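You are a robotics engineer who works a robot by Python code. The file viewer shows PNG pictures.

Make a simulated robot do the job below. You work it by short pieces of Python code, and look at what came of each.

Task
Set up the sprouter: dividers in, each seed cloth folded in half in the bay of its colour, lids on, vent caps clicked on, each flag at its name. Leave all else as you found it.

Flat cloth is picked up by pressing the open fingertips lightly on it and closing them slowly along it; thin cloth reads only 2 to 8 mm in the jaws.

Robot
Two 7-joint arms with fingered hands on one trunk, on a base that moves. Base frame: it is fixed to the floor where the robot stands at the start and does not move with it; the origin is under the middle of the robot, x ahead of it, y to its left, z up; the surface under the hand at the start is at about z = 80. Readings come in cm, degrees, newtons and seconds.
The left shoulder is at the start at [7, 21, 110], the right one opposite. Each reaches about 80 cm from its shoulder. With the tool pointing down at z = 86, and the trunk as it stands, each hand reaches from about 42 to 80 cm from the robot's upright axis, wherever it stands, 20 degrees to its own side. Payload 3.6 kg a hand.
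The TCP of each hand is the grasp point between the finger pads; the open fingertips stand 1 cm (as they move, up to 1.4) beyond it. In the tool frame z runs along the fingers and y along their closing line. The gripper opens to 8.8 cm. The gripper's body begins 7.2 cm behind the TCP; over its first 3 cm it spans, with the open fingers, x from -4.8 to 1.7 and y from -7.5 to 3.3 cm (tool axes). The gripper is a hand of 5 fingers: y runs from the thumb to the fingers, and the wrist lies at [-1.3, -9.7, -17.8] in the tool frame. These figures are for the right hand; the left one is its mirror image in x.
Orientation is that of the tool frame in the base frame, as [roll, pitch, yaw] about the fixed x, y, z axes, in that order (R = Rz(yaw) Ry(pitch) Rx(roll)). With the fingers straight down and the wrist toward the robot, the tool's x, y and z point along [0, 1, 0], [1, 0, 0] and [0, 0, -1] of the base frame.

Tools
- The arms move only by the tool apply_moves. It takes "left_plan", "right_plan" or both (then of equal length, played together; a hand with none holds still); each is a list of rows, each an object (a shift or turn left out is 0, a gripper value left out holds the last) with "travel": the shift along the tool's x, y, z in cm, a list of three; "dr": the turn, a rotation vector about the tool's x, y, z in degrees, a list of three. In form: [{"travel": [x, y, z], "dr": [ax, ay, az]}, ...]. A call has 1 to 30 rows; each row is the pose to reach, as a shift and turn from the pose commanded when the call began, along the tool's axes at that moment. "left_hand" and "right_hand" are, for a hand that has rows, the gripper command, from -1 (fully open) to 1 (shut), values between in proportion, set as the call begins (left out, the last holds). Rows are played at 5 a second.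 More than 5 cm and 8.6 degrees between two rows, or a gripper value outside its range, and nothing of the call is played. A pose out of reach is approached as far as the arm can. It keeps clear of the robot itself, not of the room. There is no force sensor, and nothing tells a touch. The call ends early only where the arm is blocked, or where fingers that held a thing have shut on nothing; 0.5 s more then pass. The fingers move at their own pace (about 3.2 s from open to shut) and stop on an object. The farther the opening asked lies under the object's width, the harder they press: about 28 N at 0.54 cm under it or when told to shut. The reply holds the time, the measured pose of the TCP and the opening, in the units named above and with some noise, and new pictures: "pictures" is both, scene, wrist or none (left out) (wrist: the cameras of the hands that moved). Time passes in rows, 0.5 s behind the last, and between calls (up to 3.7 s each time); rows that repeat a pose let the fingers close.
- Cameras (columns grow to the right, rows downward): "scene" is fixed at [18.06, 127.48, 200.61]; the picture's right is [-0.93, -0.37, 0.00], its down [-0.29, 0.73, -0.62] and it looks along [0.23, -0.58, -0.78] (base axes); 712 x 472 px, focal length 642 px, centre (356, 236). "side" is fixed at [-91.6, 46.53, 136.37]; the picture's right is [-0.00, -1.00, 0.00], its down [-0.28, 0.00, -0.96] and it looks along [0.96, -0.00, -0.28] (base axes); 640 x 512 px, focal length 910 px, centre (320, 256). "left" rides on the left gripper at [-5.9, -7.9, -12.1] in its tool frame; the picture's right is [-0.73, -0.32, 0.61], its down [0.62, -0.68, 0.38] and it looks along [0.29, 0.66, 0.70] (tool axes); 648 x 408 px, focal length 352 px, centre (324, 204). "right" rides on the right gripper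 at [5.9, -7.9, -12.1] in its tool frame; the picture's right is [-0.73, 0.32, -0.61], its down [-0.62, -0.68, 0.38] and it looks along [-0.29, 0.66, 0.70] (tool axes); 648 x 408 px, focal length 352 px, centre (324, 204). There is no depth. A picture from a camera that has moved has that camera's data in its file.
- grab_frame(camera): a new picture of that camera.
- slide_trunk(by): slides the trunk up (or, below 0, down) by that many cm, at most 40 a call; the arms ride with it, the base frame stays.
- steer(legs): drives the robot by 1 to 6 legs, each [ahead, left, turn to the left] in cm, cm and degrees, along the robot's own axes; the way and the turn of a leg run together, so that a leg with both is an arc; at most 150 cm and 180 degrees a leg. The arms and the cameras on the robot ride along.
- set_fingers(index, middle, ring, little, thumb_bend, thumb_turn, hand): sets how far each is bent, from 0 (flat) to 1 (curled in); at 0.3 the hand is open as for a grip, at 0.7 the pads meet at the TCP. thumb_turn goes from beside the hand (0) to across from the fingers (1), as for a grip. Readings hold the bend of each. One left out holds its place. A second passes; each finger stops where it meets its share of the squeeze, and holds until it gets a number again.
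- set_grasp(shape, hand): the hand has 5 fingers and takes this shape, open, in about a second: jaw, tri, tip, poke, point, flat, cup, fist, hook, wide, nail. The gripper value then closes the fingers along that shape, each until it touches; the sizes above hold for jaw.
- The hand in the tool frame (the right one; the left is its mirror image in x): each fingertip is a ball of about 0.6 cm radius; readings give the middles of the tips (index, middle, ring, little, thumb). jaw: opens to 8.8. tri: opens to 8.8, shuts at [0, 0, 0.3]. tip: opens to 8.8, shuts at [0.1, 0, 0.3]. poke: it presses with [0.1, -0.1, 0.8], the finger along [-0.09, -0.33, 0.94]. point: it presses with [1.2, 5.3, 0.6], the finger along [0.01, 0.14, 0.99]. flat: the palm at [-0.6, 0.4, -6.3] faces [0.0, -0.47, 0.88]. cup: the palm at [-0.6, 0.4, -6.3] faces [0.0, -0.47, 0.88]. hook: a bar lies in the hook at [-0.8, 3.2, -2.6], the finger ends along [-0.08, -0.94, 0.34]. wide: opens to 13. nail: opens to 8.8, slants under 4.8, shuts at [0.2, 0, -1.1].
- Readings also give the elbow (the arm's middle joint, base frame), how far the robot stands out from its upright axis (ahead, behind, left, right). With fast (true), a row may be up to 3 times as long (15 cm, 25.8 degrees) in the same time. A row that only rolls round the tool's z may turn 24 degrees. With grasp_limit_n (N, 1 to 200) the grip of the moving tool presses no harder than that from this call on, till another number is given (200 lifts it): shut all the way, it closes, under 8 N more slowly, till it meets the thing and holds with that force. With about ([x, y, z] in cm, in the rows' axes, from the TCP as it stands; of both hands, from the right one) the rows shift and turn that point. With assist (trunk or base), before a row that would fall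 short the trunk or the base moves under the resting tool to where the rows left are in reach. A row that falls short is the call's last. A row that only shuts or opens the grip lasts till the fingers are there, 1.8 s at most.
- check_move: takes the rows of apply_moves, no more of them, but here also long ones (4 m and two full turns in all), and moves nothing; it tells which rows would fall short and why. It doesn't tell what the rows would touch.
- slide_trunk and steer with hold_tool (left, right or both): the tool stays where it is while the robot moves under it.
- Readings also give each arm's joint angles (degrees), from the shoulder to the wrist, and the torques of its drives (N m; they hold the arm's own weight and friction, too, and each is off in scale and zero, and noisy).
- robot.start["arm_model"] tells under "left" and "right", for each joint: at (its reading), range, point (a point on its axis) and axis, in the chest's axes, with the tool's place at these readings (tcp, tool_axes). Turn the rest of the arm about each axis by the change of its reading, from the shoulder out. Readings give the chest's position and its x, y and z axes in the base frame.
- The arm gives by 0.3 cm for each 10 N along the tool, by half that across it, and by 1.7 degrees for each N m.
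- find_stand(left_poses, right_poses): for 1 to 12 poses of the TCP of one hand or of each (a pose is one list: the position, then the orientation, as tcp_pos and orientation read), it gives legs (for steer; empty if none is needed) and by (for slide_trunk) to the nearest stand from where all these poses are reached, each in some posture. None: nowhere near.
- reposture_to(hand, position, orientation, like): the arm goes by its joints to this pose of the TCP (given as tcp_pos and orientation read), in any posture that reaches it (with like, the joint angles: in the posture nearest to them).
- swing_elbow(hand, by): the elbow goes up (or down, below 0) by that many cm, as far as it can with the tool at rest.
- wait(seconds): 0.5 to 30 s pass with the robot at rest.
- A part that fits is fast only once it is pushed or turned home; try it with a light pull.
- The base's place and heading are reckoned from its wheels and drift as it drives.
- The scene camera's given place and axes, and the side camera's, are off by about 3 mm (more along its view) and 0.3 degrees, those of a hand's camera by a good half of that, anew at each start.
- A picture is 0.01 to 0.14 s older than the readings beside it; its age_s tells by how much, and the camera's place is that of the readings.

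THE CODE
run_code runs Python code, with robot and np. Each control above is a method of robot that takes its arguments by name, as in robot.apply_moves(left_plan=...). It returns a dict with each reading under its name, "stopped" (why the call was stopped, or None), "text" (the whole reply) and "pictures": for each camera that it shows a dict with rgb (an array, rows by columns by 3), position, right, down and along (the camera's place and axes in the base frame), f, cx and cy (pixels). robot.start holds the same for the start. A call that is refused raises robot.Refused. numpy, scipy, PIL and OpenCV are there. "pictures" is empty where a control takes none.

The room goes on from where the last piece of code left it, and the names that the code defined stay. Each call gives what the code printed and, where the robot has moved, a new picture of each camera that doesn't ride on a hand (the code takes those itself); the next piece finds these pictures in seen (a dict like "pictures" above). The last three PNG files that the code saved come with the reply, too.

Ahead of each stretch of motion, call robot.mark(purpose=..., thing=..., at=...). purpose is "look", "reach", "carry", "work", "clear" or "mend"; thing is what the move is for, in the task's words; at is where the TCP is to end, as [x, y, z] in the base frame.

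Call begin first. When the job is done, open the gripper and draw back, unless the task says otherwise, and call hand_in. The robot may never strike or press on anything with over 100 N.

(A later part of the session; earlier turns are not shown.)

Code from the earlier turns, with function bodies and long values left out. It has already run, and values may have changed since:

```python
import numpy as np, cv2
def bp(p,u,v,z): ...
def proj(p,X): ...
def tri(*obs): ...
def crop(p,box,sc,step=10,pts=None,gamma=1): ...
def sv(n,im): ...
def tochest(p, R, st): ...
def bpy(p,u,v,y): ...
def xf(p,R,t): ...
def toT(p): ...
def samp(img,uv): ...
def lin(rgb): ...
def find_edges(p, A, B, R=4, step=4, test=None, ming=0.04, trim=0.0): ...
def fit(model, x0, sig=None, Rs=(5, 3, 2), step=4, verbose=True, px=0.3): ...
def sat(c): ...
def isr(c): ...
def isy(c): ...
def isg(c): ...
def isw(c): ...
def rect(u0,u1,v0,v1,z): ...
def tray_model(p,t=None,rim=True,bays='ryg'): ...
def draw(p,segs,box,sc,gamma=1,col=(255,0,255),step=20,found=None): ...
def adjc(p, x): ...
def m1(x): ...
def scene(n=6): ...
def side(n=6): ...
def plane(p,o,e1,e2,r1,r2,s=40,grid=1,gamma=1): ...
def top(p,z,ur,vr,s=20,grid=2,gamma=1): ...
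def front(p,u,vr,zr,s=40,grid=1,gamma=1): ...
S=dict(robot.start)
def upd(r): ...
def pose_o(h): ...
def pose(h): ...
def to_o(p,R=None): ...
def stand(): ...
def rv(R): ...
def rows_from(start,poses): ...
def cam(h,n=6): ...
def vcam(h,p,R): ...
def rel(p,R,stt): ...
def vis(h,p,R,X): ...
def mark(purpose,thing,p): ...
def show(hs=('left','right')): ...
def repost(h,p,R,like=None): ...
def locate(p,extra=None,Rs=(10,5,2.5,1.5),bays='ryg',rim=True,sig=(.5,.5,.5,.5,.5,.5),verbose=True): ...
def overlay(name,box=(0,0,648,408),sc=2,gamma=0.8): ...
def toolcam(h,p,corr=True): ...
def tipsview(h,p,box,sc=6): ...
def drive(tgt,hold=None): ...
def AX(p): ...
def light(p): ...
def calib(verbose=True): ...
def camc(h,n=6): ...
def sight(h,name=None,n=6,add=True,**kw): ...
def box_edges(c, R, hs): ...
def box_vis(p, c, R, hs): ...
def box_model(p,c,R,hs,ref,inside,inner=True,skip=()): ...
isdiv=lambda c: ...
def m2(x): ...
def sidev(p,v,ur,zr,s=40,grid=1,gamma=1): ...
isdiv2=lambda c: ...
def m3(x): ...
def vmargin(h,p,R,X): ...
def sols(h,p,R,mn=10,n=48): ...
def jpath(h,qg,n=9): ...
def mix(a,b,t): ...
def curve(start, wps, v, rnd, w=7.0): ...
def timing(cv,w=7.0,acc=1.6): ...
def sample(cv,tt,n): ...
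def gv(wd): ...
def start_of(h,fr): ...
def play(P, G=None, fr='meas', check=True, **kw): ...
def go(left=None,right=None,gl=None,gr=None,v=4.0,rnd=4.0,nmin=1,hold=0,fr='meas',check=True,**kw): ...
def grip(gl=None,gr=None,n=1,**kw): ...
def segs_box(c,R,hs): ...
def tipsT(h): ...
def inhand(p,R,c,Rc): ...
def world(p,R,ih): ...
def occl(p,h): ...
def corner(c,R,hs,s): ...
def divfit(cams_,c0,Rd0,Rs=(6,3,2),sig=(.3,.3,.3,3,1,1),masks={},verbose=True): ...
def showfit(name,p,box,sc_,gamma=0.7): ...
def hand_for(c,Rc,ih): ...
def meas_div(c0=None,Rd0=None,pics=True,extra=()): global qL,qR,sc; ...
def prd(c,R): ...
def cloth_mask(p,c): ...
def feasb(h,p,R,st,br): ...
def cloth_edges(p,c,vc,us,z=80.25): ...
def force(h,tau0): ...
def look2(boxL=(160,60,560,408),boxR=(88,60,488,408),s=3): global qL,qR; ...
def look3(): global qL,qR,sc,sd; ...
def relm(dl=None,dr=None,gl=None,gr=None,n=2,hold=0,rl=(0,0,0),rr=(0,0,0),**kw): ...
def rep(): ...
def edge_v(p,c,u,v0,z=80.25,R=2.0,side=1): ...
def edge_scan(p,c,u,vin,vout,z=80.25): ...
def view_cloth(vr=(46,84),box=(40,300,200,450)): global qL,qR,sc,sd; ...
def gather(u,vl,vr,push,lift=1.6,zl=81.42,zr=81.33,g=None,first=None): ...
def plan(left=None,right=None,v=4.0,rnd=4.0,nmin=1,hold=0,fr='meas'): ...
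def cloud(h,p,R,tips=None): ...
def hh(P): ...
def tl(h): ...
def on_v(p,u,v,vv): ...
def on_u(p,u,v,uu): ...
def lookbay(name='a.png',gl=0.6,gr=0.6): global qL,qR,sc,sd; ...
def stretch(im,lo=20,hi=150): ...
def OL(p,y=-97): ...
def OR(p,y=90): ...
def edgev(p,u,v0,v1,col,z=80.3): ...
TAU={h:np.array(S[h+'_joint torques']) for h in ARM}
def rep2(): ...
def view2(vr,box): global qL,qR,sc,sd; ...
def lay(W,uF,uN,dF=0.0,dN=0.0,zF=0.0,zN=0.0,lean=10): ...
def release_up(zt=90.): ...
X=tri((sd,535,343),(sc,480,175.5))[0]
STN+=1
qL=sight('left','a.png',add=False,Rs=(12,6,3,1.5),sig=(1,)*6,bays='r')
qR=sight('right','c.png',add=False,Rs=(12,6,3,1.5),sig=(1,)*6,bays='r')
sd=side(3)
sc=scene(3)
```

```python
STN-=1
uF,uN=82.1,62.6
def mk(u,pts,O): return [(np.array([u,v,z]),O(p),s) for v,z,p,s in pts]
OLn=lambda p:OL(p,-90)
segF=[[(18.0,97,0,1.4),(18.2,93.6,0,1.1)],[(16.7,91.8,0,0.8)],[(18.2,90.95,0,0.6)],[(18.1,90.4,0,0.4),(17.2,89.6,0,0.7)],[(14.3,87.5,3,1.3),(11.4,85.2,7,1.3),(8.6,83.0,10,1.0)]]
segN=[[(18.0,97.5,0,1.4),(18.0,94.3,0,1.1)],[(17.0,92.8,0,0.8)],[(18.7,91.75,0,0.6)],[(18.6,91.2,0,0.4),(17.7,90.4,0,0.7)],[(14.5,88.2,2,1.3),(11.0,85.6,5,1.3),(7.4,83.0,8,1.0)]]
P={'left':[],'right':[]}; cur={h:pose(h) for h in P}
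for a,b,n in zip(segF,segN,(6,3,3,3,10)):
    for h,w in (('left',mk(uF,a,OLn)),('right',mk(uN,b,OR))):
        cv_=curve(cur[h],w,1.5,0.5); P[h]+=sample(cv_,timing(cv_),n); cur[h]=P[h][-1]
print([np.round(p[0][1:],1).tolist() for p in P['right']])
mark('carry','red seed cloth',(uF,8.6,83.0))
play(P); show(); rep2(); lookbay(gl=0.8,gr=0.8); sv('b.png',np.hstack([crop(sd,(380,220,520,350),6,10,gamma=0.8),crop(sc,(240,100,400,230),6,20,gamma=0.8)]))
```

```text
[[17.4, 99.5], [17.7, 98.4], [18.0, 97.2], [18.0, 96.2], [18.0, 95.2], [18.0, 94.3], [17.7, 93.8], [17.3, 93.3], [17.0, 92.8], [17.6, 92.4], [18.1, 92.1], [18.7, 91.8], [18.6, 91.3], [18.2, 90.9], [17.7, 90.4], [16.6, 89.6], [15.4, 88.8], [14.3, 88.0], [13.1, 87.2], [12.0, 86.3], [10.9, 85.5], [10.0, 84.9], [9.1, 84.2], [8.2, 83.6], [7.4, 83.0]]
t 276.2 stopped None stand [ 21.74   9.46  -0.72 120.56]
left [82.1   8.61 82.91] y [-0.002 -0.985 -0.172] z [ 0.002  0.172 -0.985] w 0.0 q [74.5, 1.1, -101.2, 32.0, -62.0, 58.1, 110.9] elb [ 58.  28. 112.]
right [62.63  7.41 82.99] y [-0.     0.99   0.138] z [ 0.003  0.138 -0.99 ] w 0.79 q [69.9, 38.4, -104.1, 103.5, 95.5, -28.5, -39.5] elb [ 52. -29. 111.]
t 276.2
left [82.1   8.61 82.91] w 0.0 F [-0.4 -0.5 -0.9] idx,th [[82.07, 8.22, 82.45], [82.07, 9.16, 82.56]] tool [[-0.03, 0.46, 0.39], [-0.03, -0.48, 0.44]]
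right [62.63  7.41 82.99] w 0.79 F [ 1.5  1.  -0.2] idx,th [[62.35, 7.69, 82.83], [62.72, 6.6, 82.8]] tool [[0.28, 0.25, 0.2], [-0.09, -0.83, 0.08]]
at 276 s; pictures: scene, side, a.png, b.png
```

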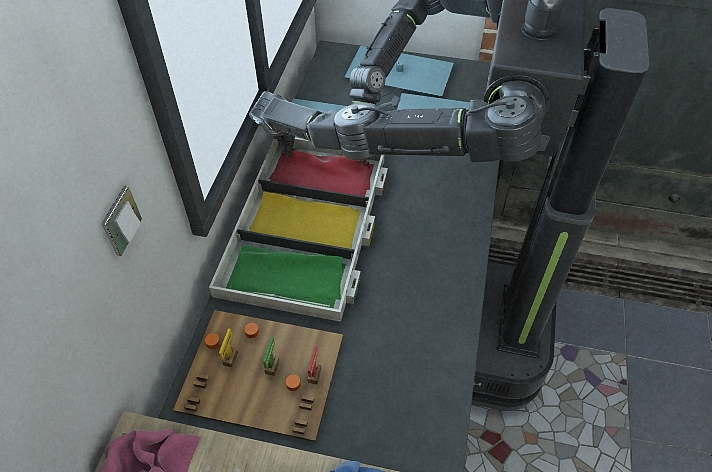

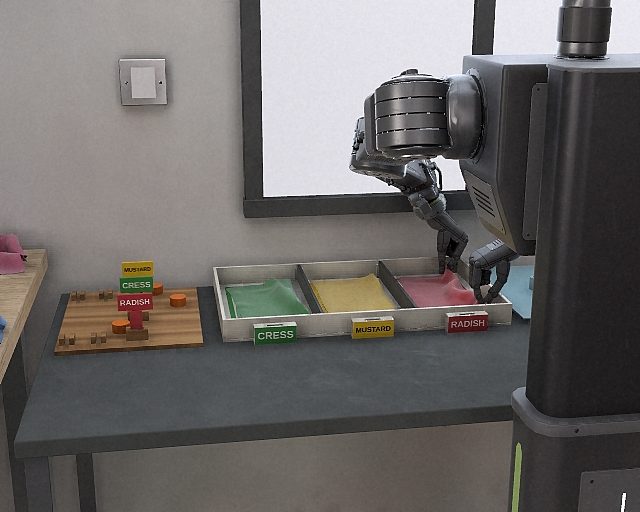

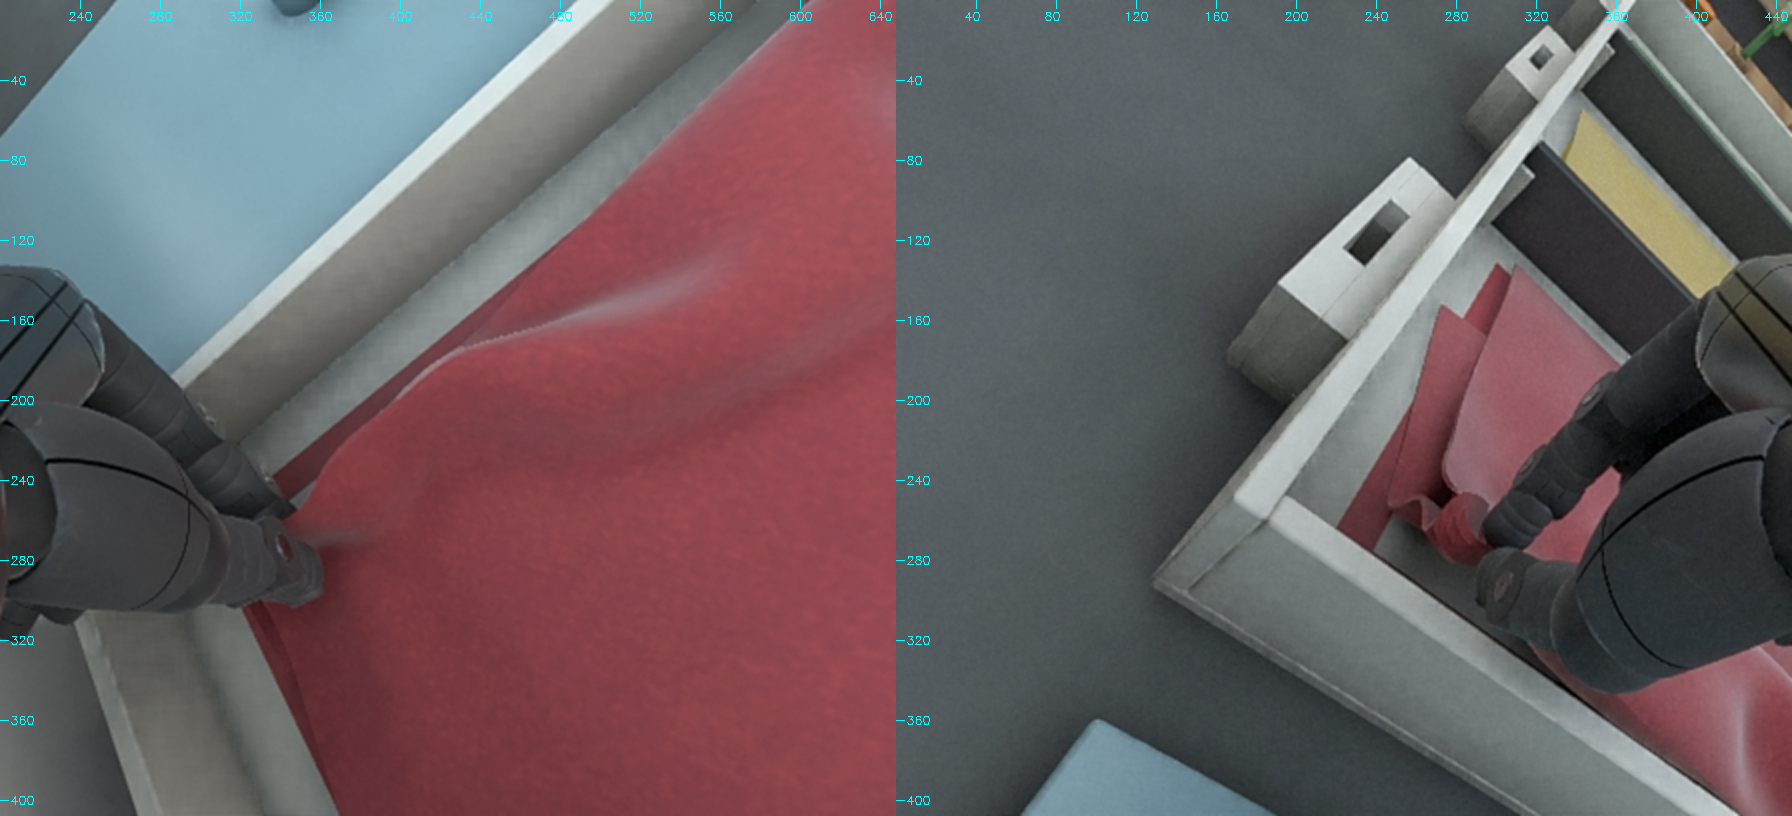

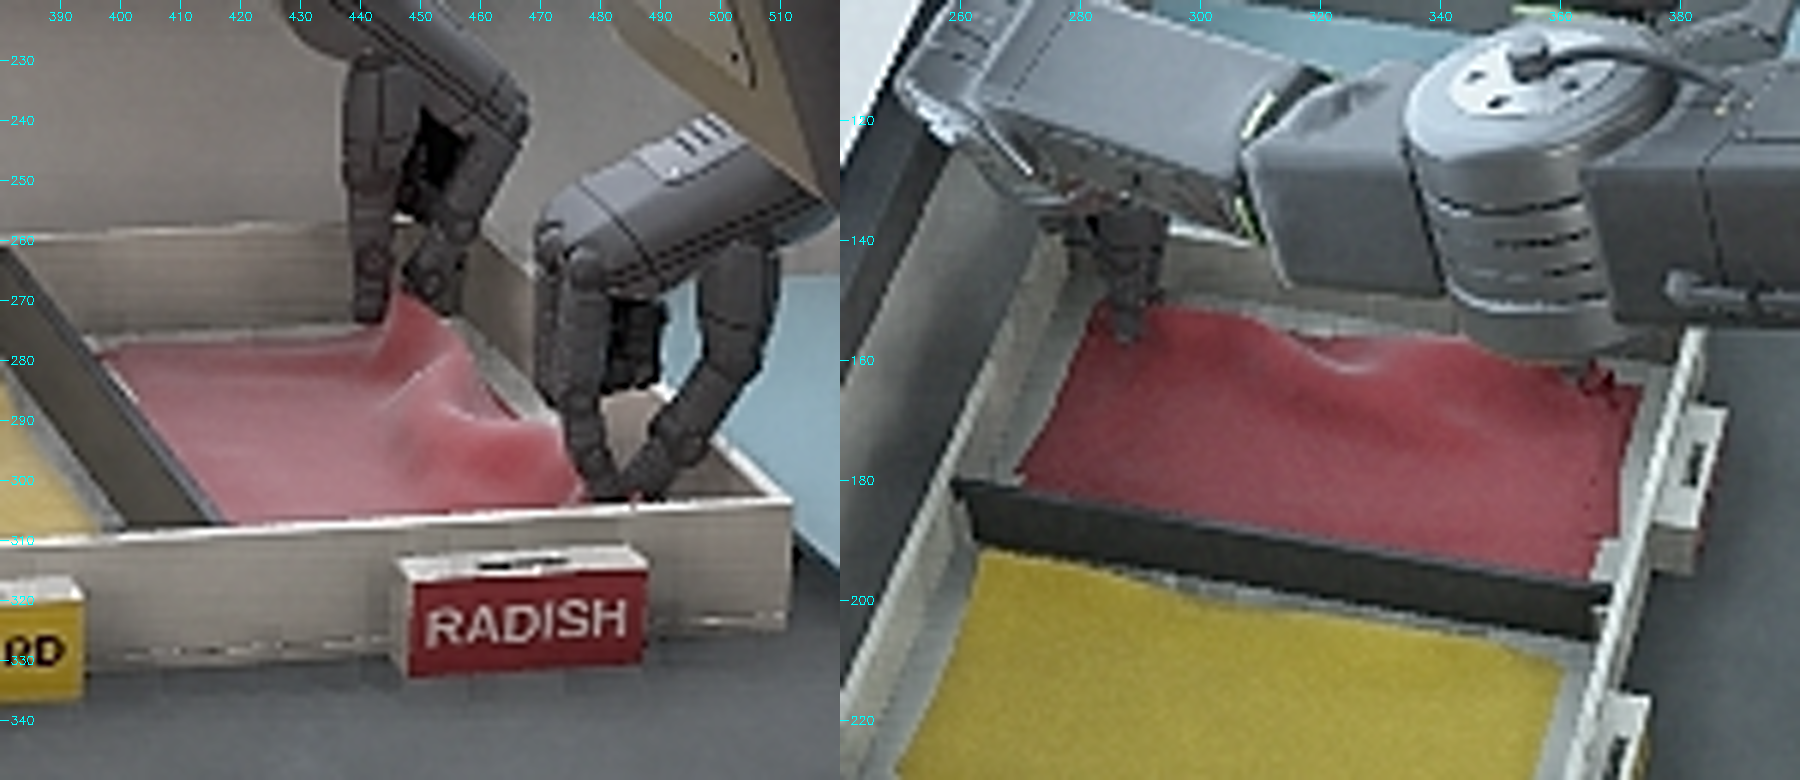

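```python
mark('clear','red seed cloth',(82.1,9.1,89))
release_up(89.); show(); qL=camc('left',4); qR=camc('right',4); sc=scene(6); sd=side(4)
sv('a.png',np.hstack([crop(qL,(200,0,648,408),2,40,gamma=0.7),crop(qR,(0,0,448,408),2,40,gamma=0.7)]))
sv('b.png',np.hstack([top(qL,80.9,(56,88),(2,24),26,2,0.7),top(qR,80.9,(56,88),(2,24),26,2,0.7),top(sc,80.9,(56,88),(2,24),26,2,0.7)]))
sv('c.png',crop(sd,(380,240,520,330),8,10,gamma=0.8))
```

```text
t 278.1 stopped None stand [ 21.74   9.46  -0.72 120.6 ]
left [82.09  9.18 89.03] y [ 0.003 -1.    -0.   ] z [-0.  0. -1.] w 4.86 q [78.5, 12.6, -96.1, 48.6, -58.2, 56.6, 113.1] elb [ 59.  34. 114.]
right [62.68  7.93 89.07] y [0.002 1.    0.007] z [-0.006  0.007 -1.   ] w 4.82 q [81.7, 36.3, -105.7, 110.0, 90.1, -37.5, -22.1] elb [ 54. -28. 116.]
at 278 s; pictures: scene, side, a.png, b.png, c.png
```

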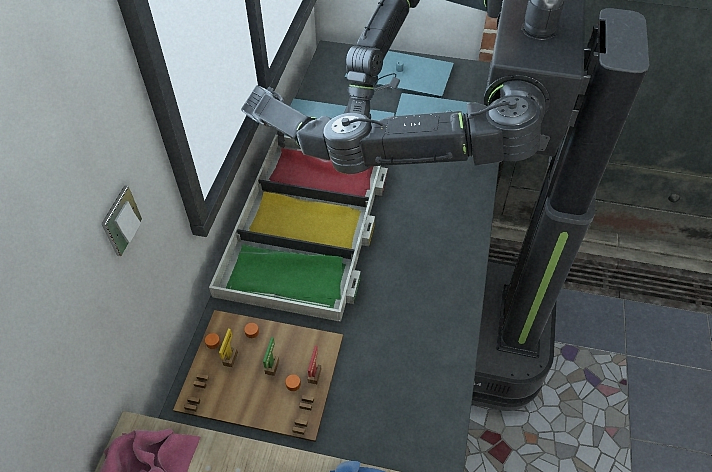

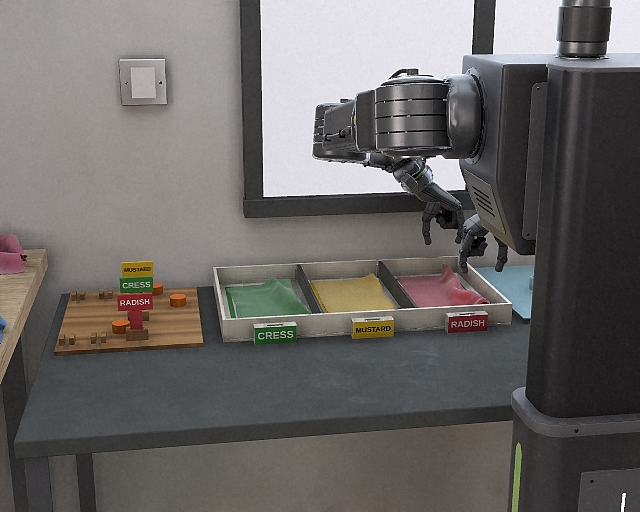

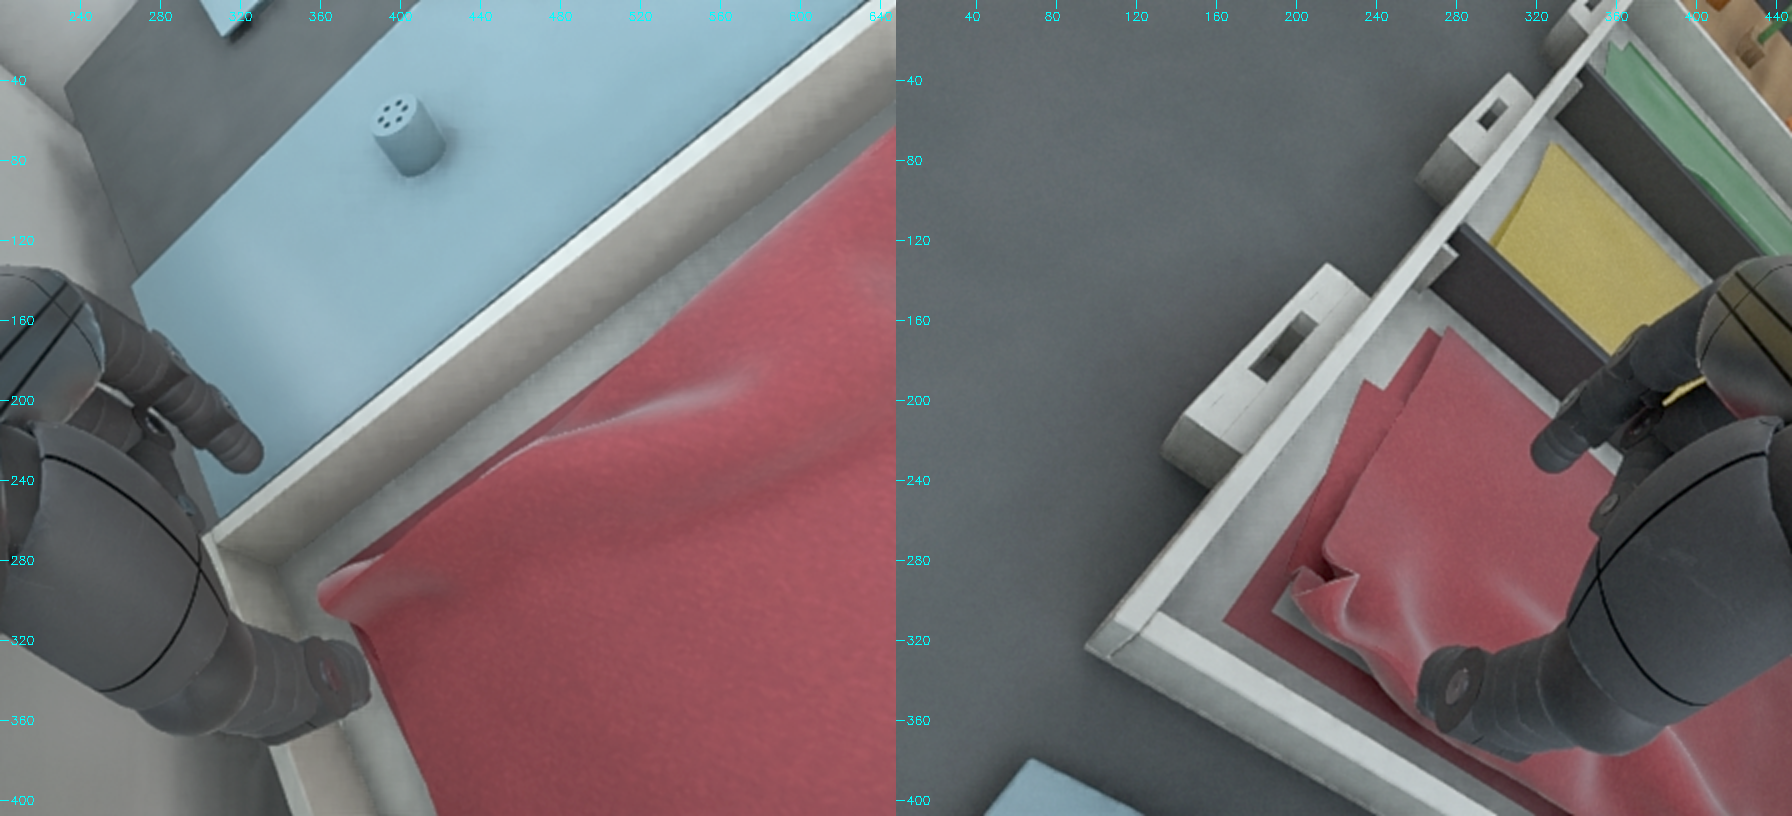

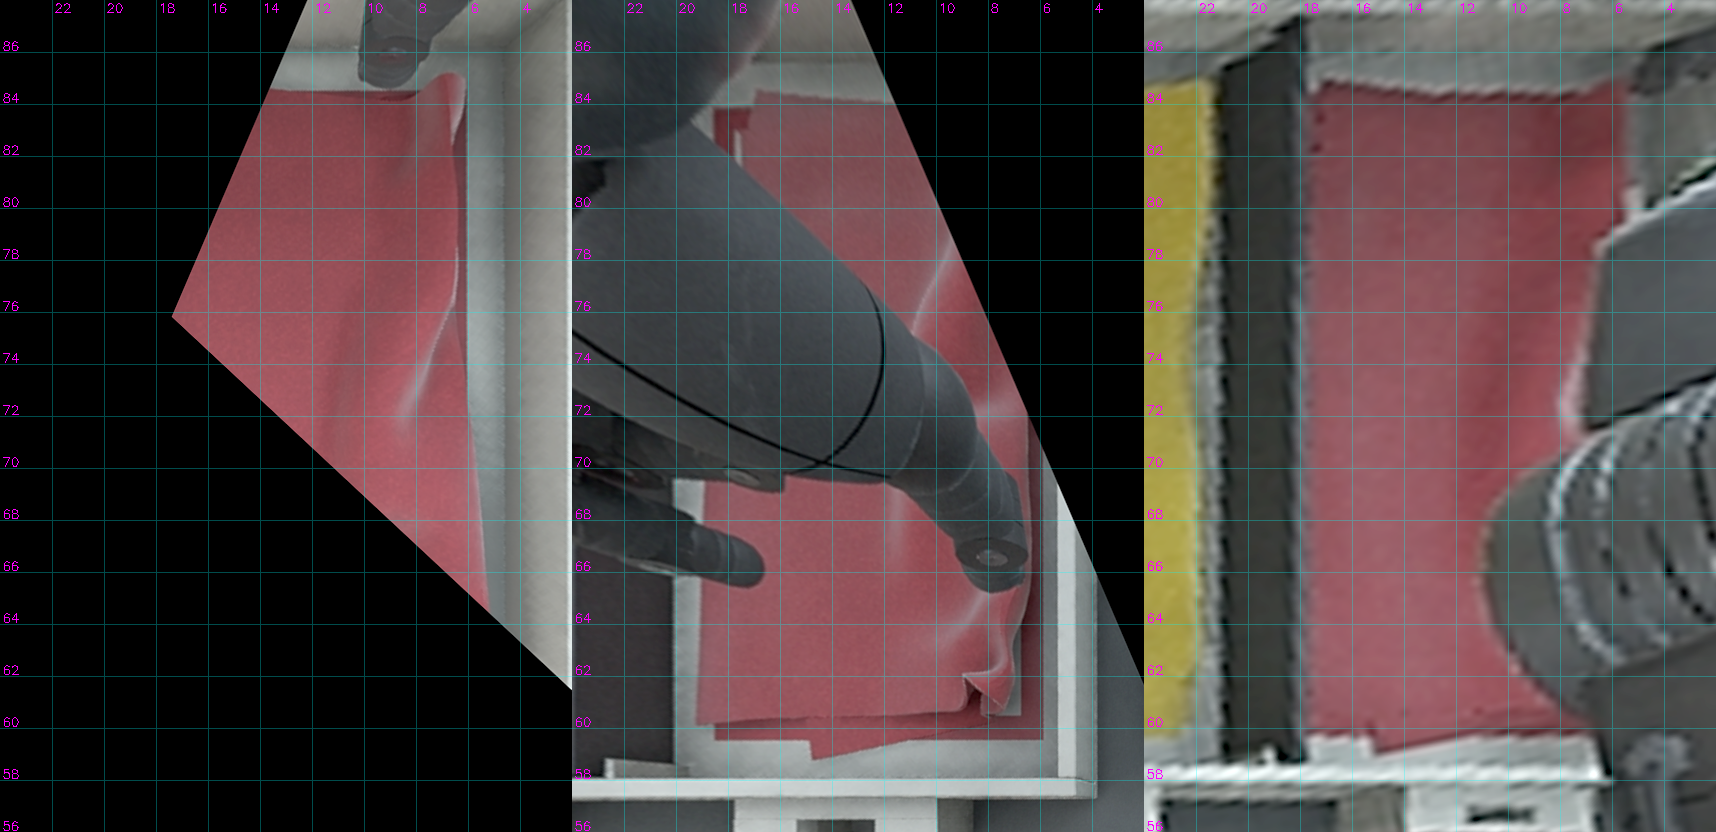

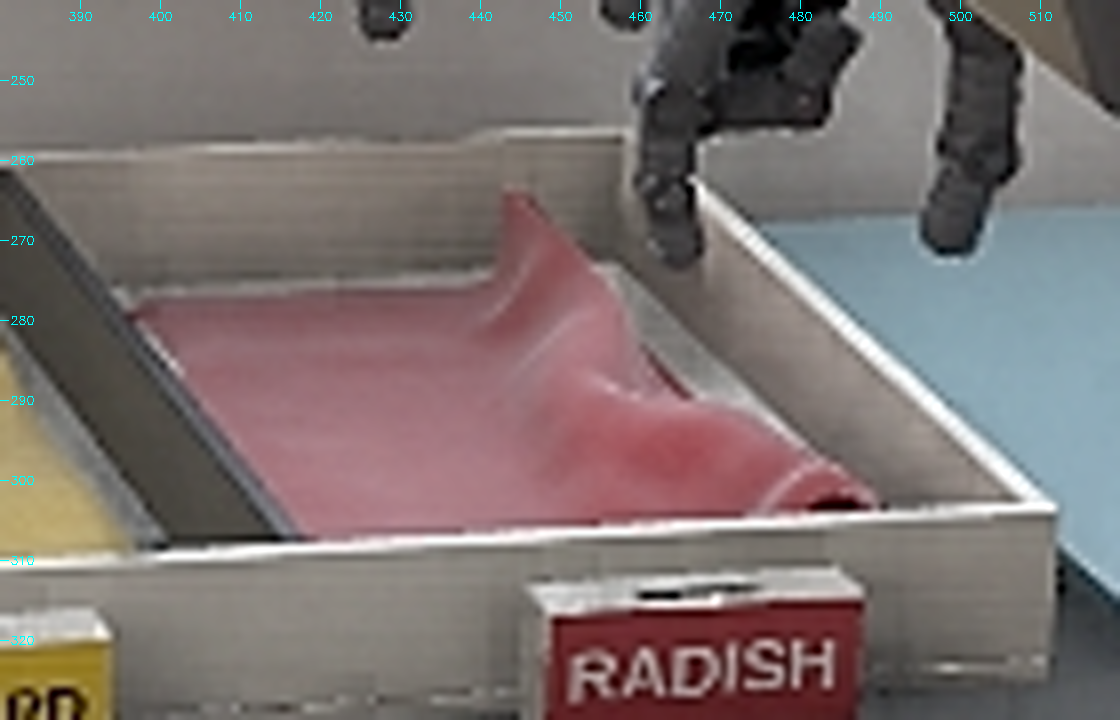

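```python
qR=camc('right',8)
sv('a.png',stretch(crop(qR,(160,140,320,380),4.2,20),30,190))
sv('b.png',stretch(top(qR,80.8,(57,68),(4,22),70,1,1),30,190))
```

```text
at 278 s; pictures: a.png, b.png
```

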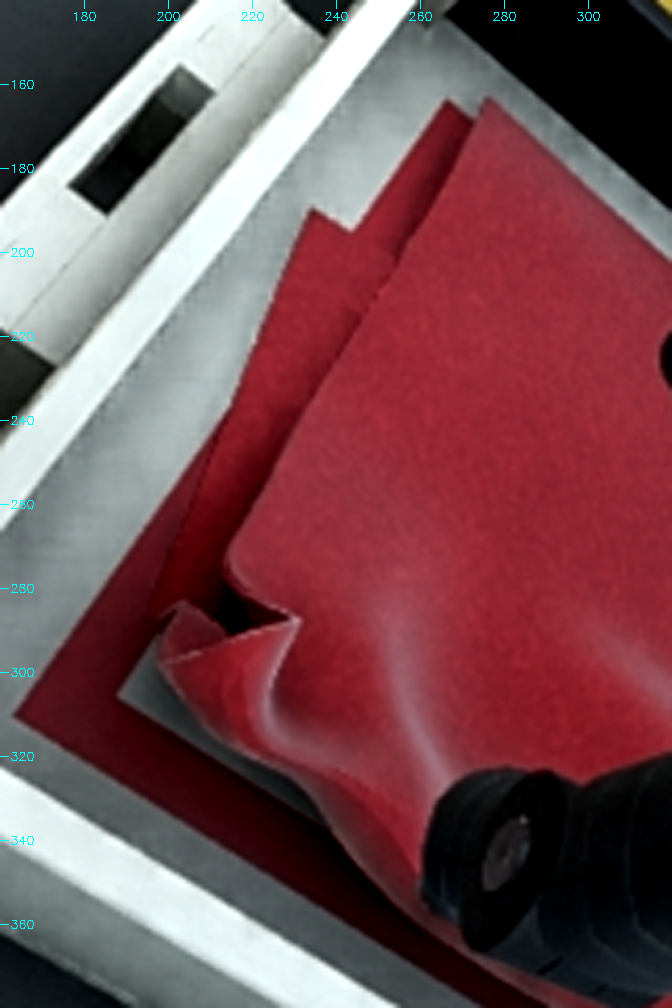

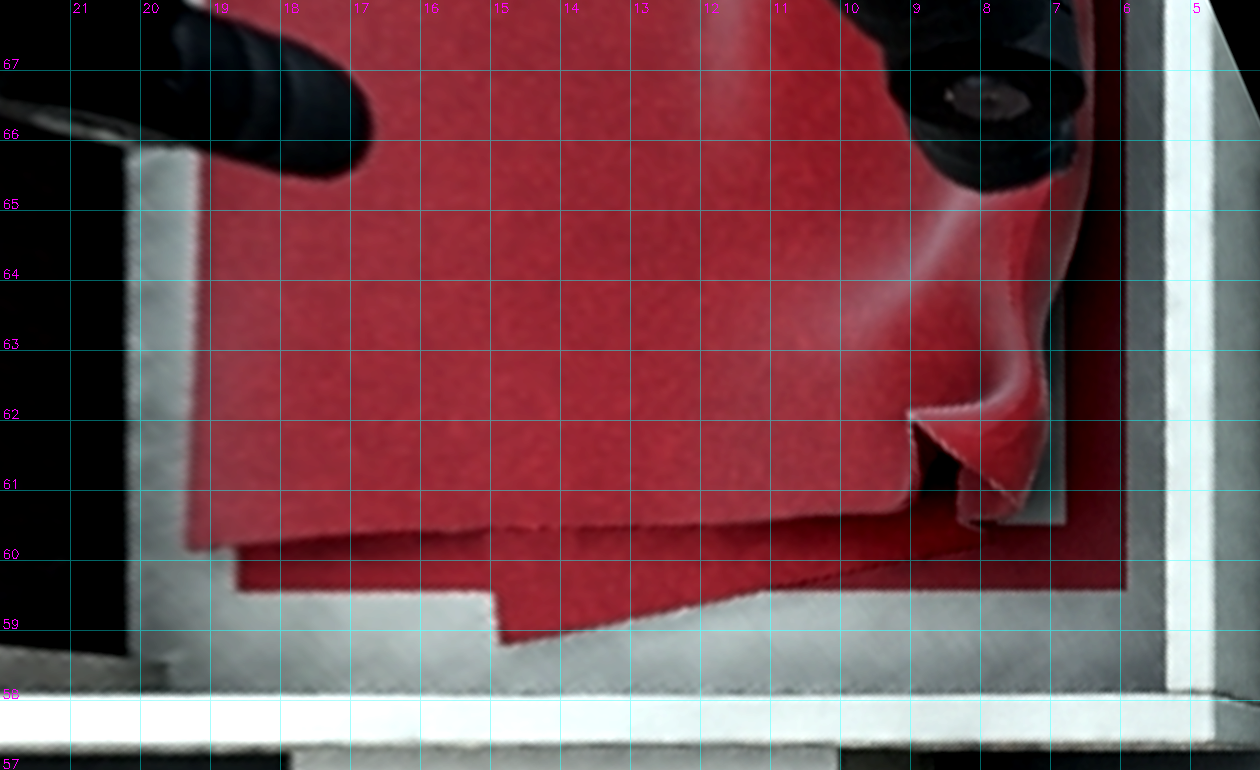

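```python
mark('mend','red seed cloth',(59.7,17.2,81.66))
RD=OR(10)
go(right=[(np.array([60.0,12.6,86.]),RD,0.9),(np.array([59.9,12.8,82.3]),RD,1.0)],v=1.0,rnd=1,gr=gv(0.0),grasp_limit_n=2)
TAU['right']=np.array(S['right_joint torques']); rep2()
tz=tipsT('right')[4][2]-pose('right')[0][2]; print('thumb dz',tz)
zt=81.25-np.clip(tz,-0.46,-0.3)
go(right=[(np.array([59.9,12.8,zt]),RD)],v=0.35); rep2()
qR=camc('right',2); sv('a.png',stretch(crop(qR,(180,100,440,360),3.5,20),30,190))
```

```text
t 280.8
left [82.07  9.19 89.02] w 4.86 F [-0.  -0.1 -0.9] idx,th [[82.09, 6.21, 88.6], [82.08, 12.3, 88.71]] tool [[0.01, 2.98, 0.42], [0.02, -3.11, 0.32]]
right [59.89 12.75 82.27] w 0.0 F [0. 0. 0.] idx,th [[59.76, 13.11, 82.07], [59.93, 12.01, 81.87]] tool [[0.13, 0.33, 0.25], [-0.04, -0.79, 0.27]]
thumb dz -0.39801396306761205
t 281.6
left [82.08  9.19 89.03] w 4.86 F [-0.1 -0.3 -1. ] idx,th [[82.1, 6.21, 88.61], [82.09, 12.3, 88.72]] tool [[0.01, 2.98, 0.42], [0.02, -3.11, 0.32]]
right [59.92 12.82 81.77] w 0.0 F [-0.4 -0.6  1.1] idx,th [[59.75, 13.14, 81.54], [59.96, 12.09, 81.36]] tool [[0.17, 0.27, 0.28], [-0.04, -0.79, 0.27]]
at 282 s; pictures: scene, side, a.png
```

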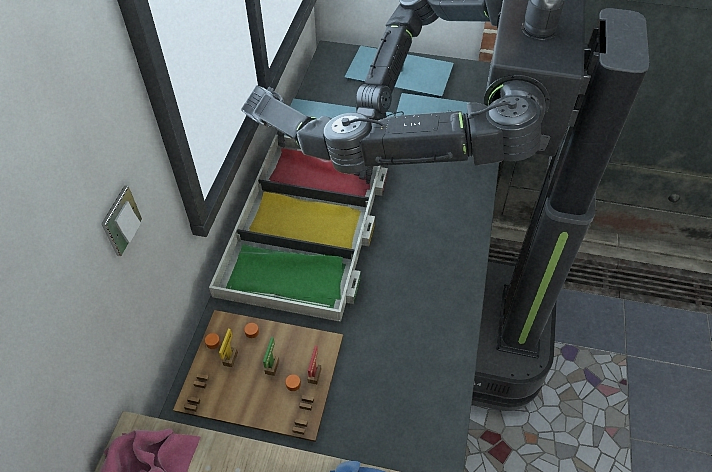

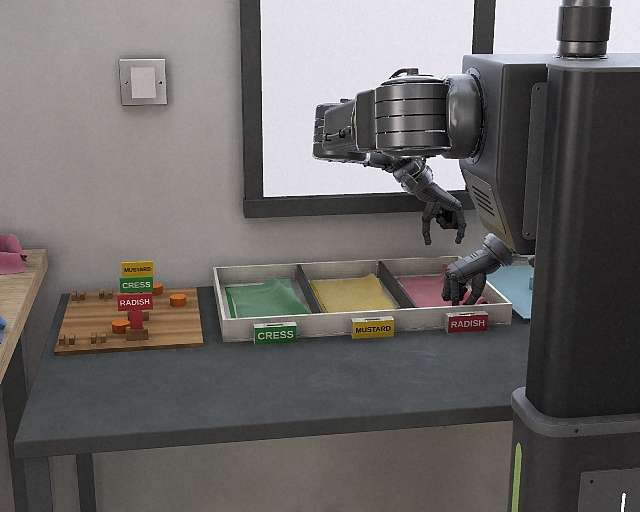

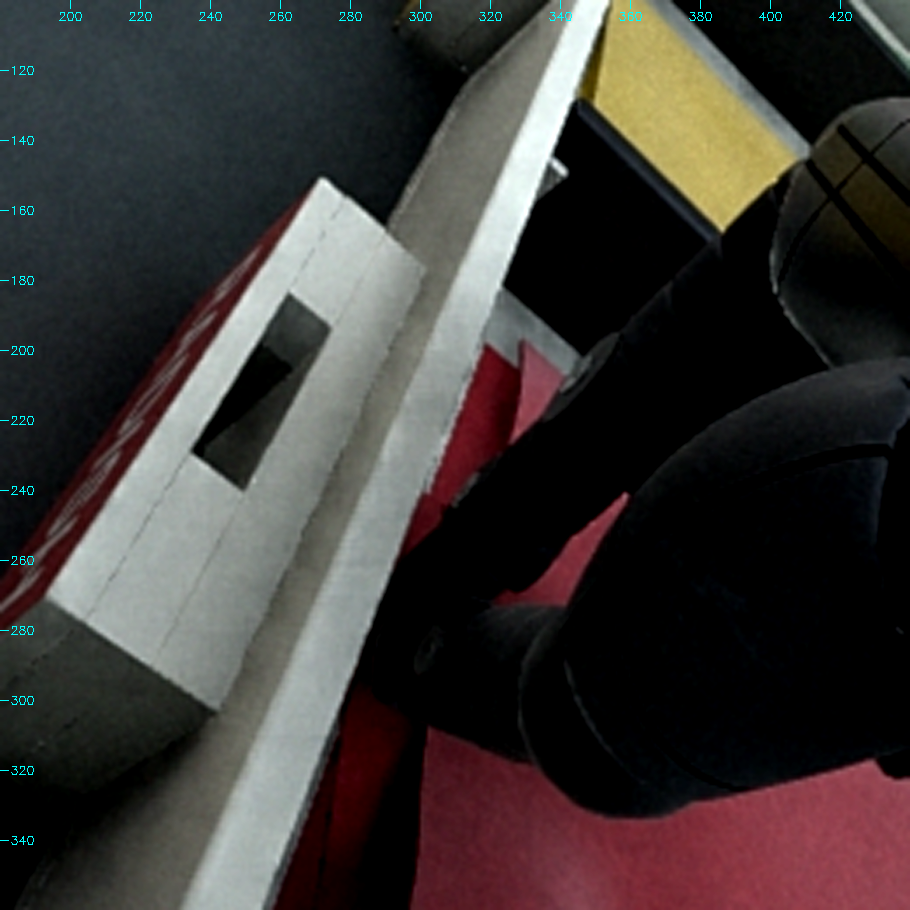

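```python
r=relm(dr=(-0.25,4.3,-0.04),n=8); rep2()
go(right=[(pose('right')[0]+[0.1,-0.2,1.5],RD,0.9),(np.array([62.5,11.5,88.5]),OR(0))],v=2,rnd=1,gr=gv(3)); show(('right',))
qR=camc('right',6); sc=scene(6); sd=side(4)
sv('a.png',stretch(top(qR,80.8,(57,72),(4,22),55,1,1),30,190))
sv('b.png',np.hstack([stretch(crop(qR,(100,120,400,408),2.5,20),30,190),crop(sd,(380,240,520,330),8,10,gamma=0.8)]))
```

```text
t 283.7
left [82.07  9.16 89.03] w 4.86 F [-0.1 -0.2 -1.1] idx,th [[82.09, 6.18, 88.61], [82.08, 12.27, 88.72]] tool [[0.01, 2.98, 0.42], [0.02, -3.11, 0.32]]
right [59.67 17.02 81.77] w 0.0 F [-0.6 -5.1  5.8] idx,th [[59.5, 17.33, 81.54], [59.73, 16.32, 81.31]] tool [[0.17, 0.27, 0.28], [-0.06, -0.77, 0.33]]
t 285.5 stopped None stand [ 21.74   9.46  -0.72 120.57]
right [62.51 11.6  88.39] y [0.002 1.    0.005] z [ 0.001  0.005 -1.   ] w 2.99 q [80.4, 30.0, -105.2, 107.3, 85.1, -37.2, -15.7] elb [ 56. -25. 115.]
at 286 s; pictures: scene, side, a.png, b.png
```

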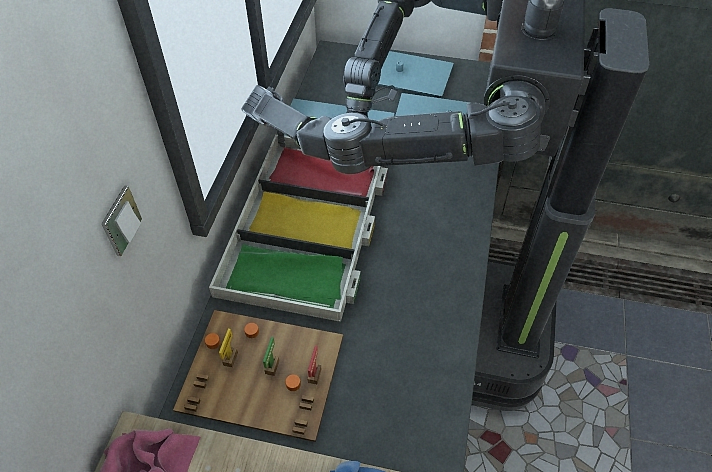

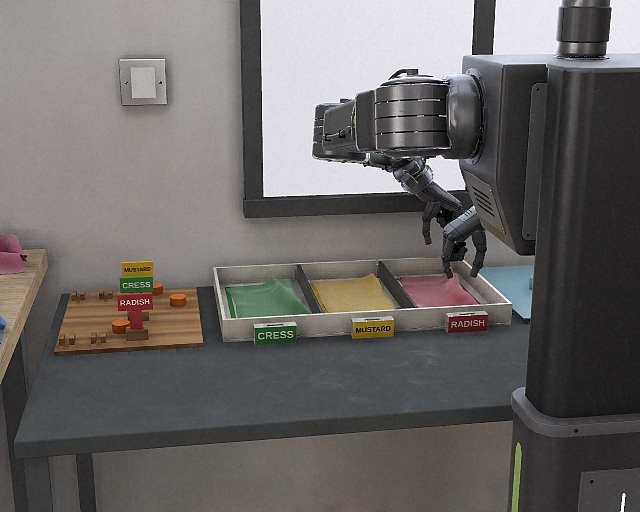

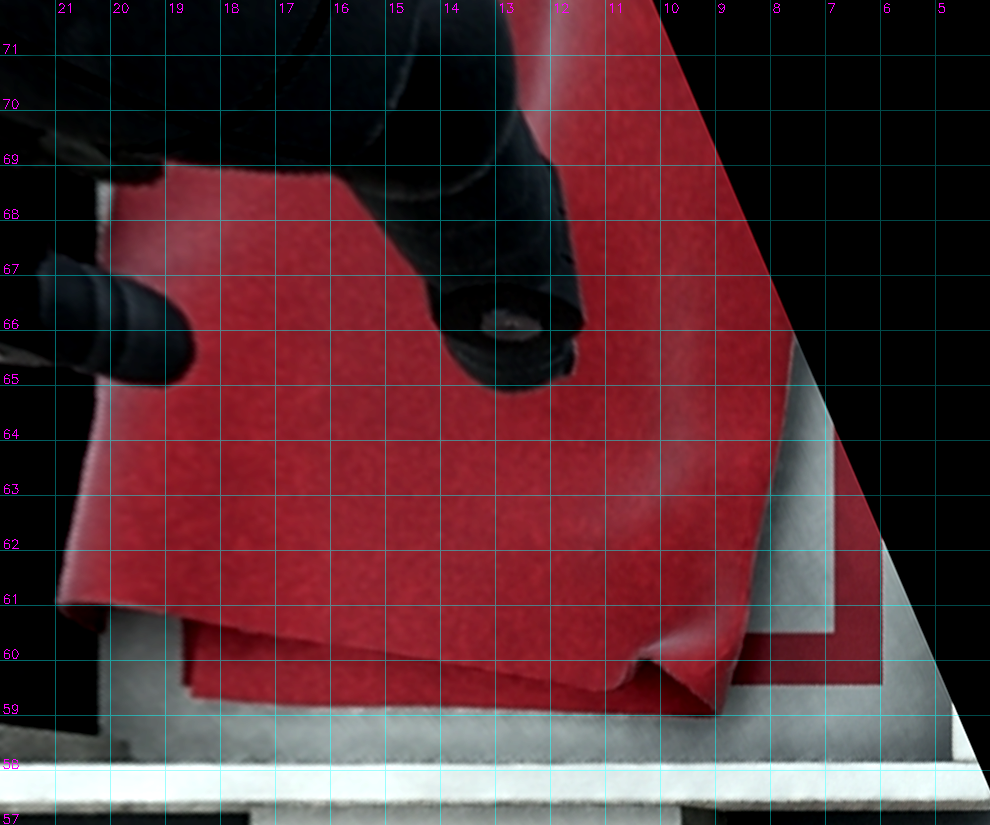

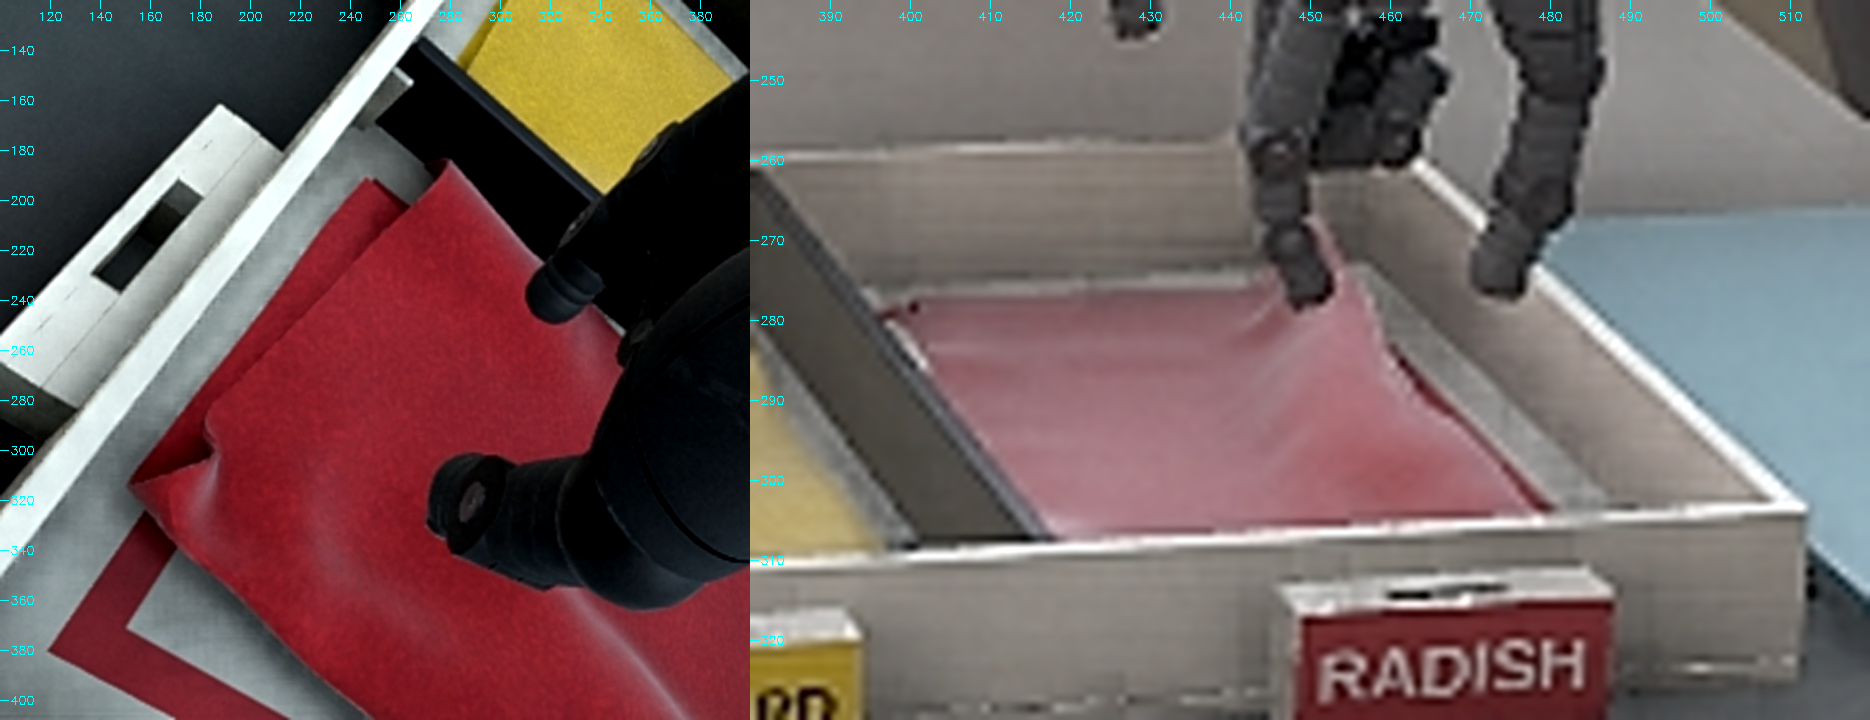

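```python
mark('mend','red seed cloth',(61.9,9.4,81.8))
RD=OR(-10)
go(right=[(np.array([62.6,13.0,84.5]),RD,0.9),(np.array([62.6,13.0,82.5]),RD,0.9)],v=1.0,rnd=1,gr=gv(0.0),grasp_limit_n=2)
TAU['right']=np.array(S['right_joint torques'])
go(right=[(np.array([62.6,13.0,81.76]),RD)],v=0.38); rep2()
r=relm(dr=(-0.3,-1.7,0),n=4); rep2()
qR=camc('right',4); sv('a.png',stretch(top(qR,80.8,(57,68),(4,22),60,1,1),20,170))
```

```text
t 289.0
left [82.07  9.18 89.1 ] w 4.86 F [-0.2 -0.3 -1. ] idx,th [[82.09, 6.2, 88.68], [82.08, 12.29, 88.79]] tool [[0.01, 2.98, 0.42], [0.02, -3.11, 0.32]]
right [62.6  12.97 81.78] w 0.0 F [-0.  -0.   0.1] idx,th [[62.44, 13.07, 81.51], [62.6, 12.12, 81.61]] tool [[0.16, 0.14, 0.25], [0.0, -0.81, 0.32]]
t 290.4
left [82.07  9.17 89.1 ] w 4.86 F [-0.2 -0.2 -1.1] idx,th [[82.09, 6.19, 88.68], [82.08, 12.28, 88.79]] tool [[0.01, 2.98, 0.42], [0.02, -3.11, 0.32]]
right [62.29 11.25 81.73] w 0.0 F [ 1.1  1.3 -1.2] idx,th [[62.12, 11.52, 81.41], [62.29, 10.66, 81.52]] tool [[0.17, 0.32, 0.27], [0.0, -0.54, 0.31]]
at 290 s; pictures: scene, side, a.png
```

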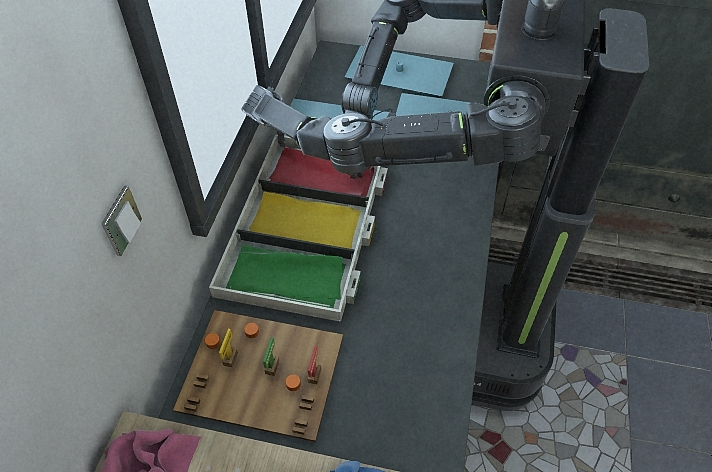

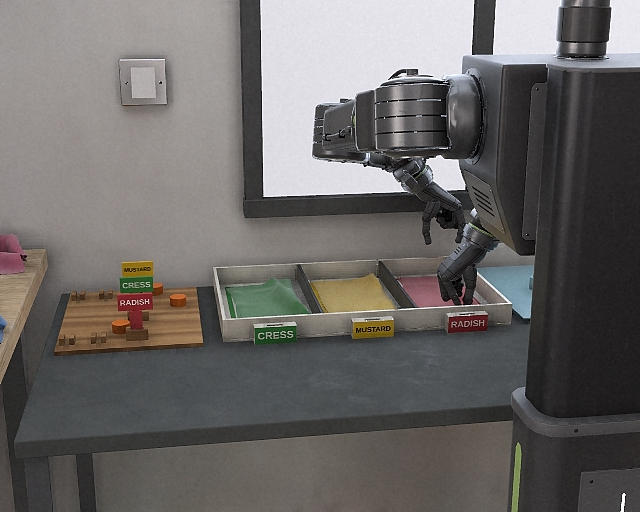

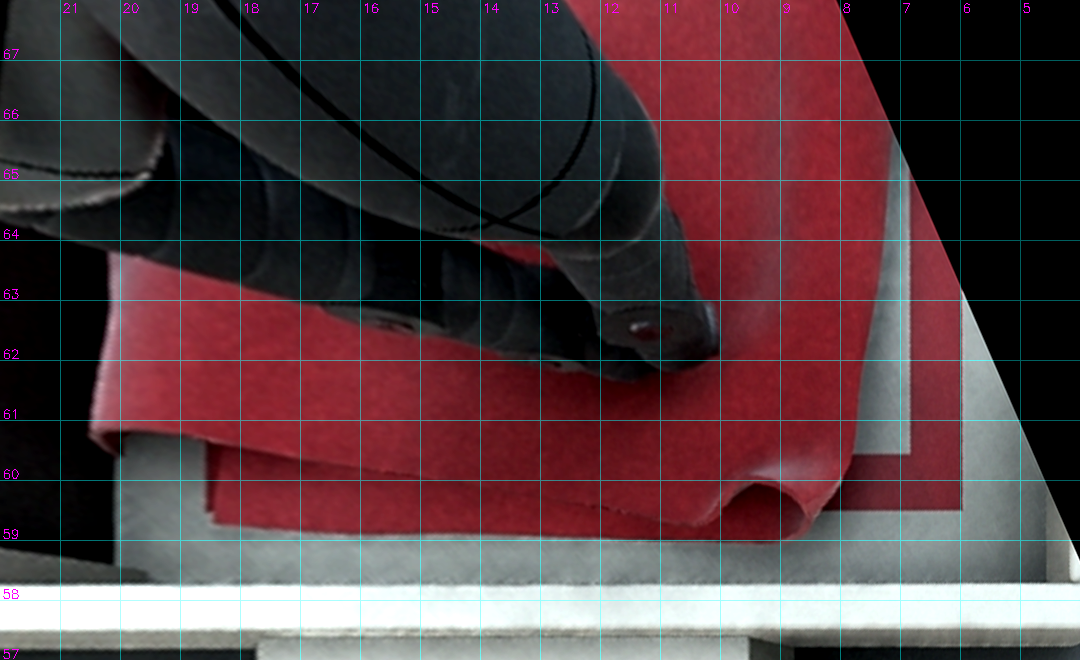

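```python
R_=pose('right')[1]
rows=[{'travel':(R_.T@np.array(d)).tolist(),'dr':[0,0,0]} for d in [(0,0,-0.12),(-0.05,-0.4,-0.13),(-0.1,-0.9,-0.13),(-0.15,-1.4,-0.13),(-0.2,-1.9,-0.13),(-0.25,-2.4,-0.13)]]
upd(robot.apply_moves(right_plan=rows)); rep2()
qR=camc('right',4); sv('a.png',stretch(top(qR,80.8,(57,68),(4,22),60,1,1),20,170)); sd=side(3); sv('b.png',crop(sd,(380,240,520,330),8,10,gamma=0.8))
```

```text
t 292.1
left [82.07  9.16 89.1 ] w 4.86 F [-0.2 -0.3 -1.1] idx,th [[82.09, 6.18, 88.68], [82.08, 12.27, 88.79]] tool [[0.01, 2.98, 0.42], [0.02, -3.11, 0.32]]
right [62.07  8.9  81.7 ] w 0.0 F [1.1 1.8 1. ] idx,th [[61.9, 9.17, 81.38], [62.18, 8.19, 81.45]] tool [[0.17, 0.32, 0.27], [-0.11, -0.66, 0.37]]
at 292 s; pictures: scene, side, a.png, b.png
```

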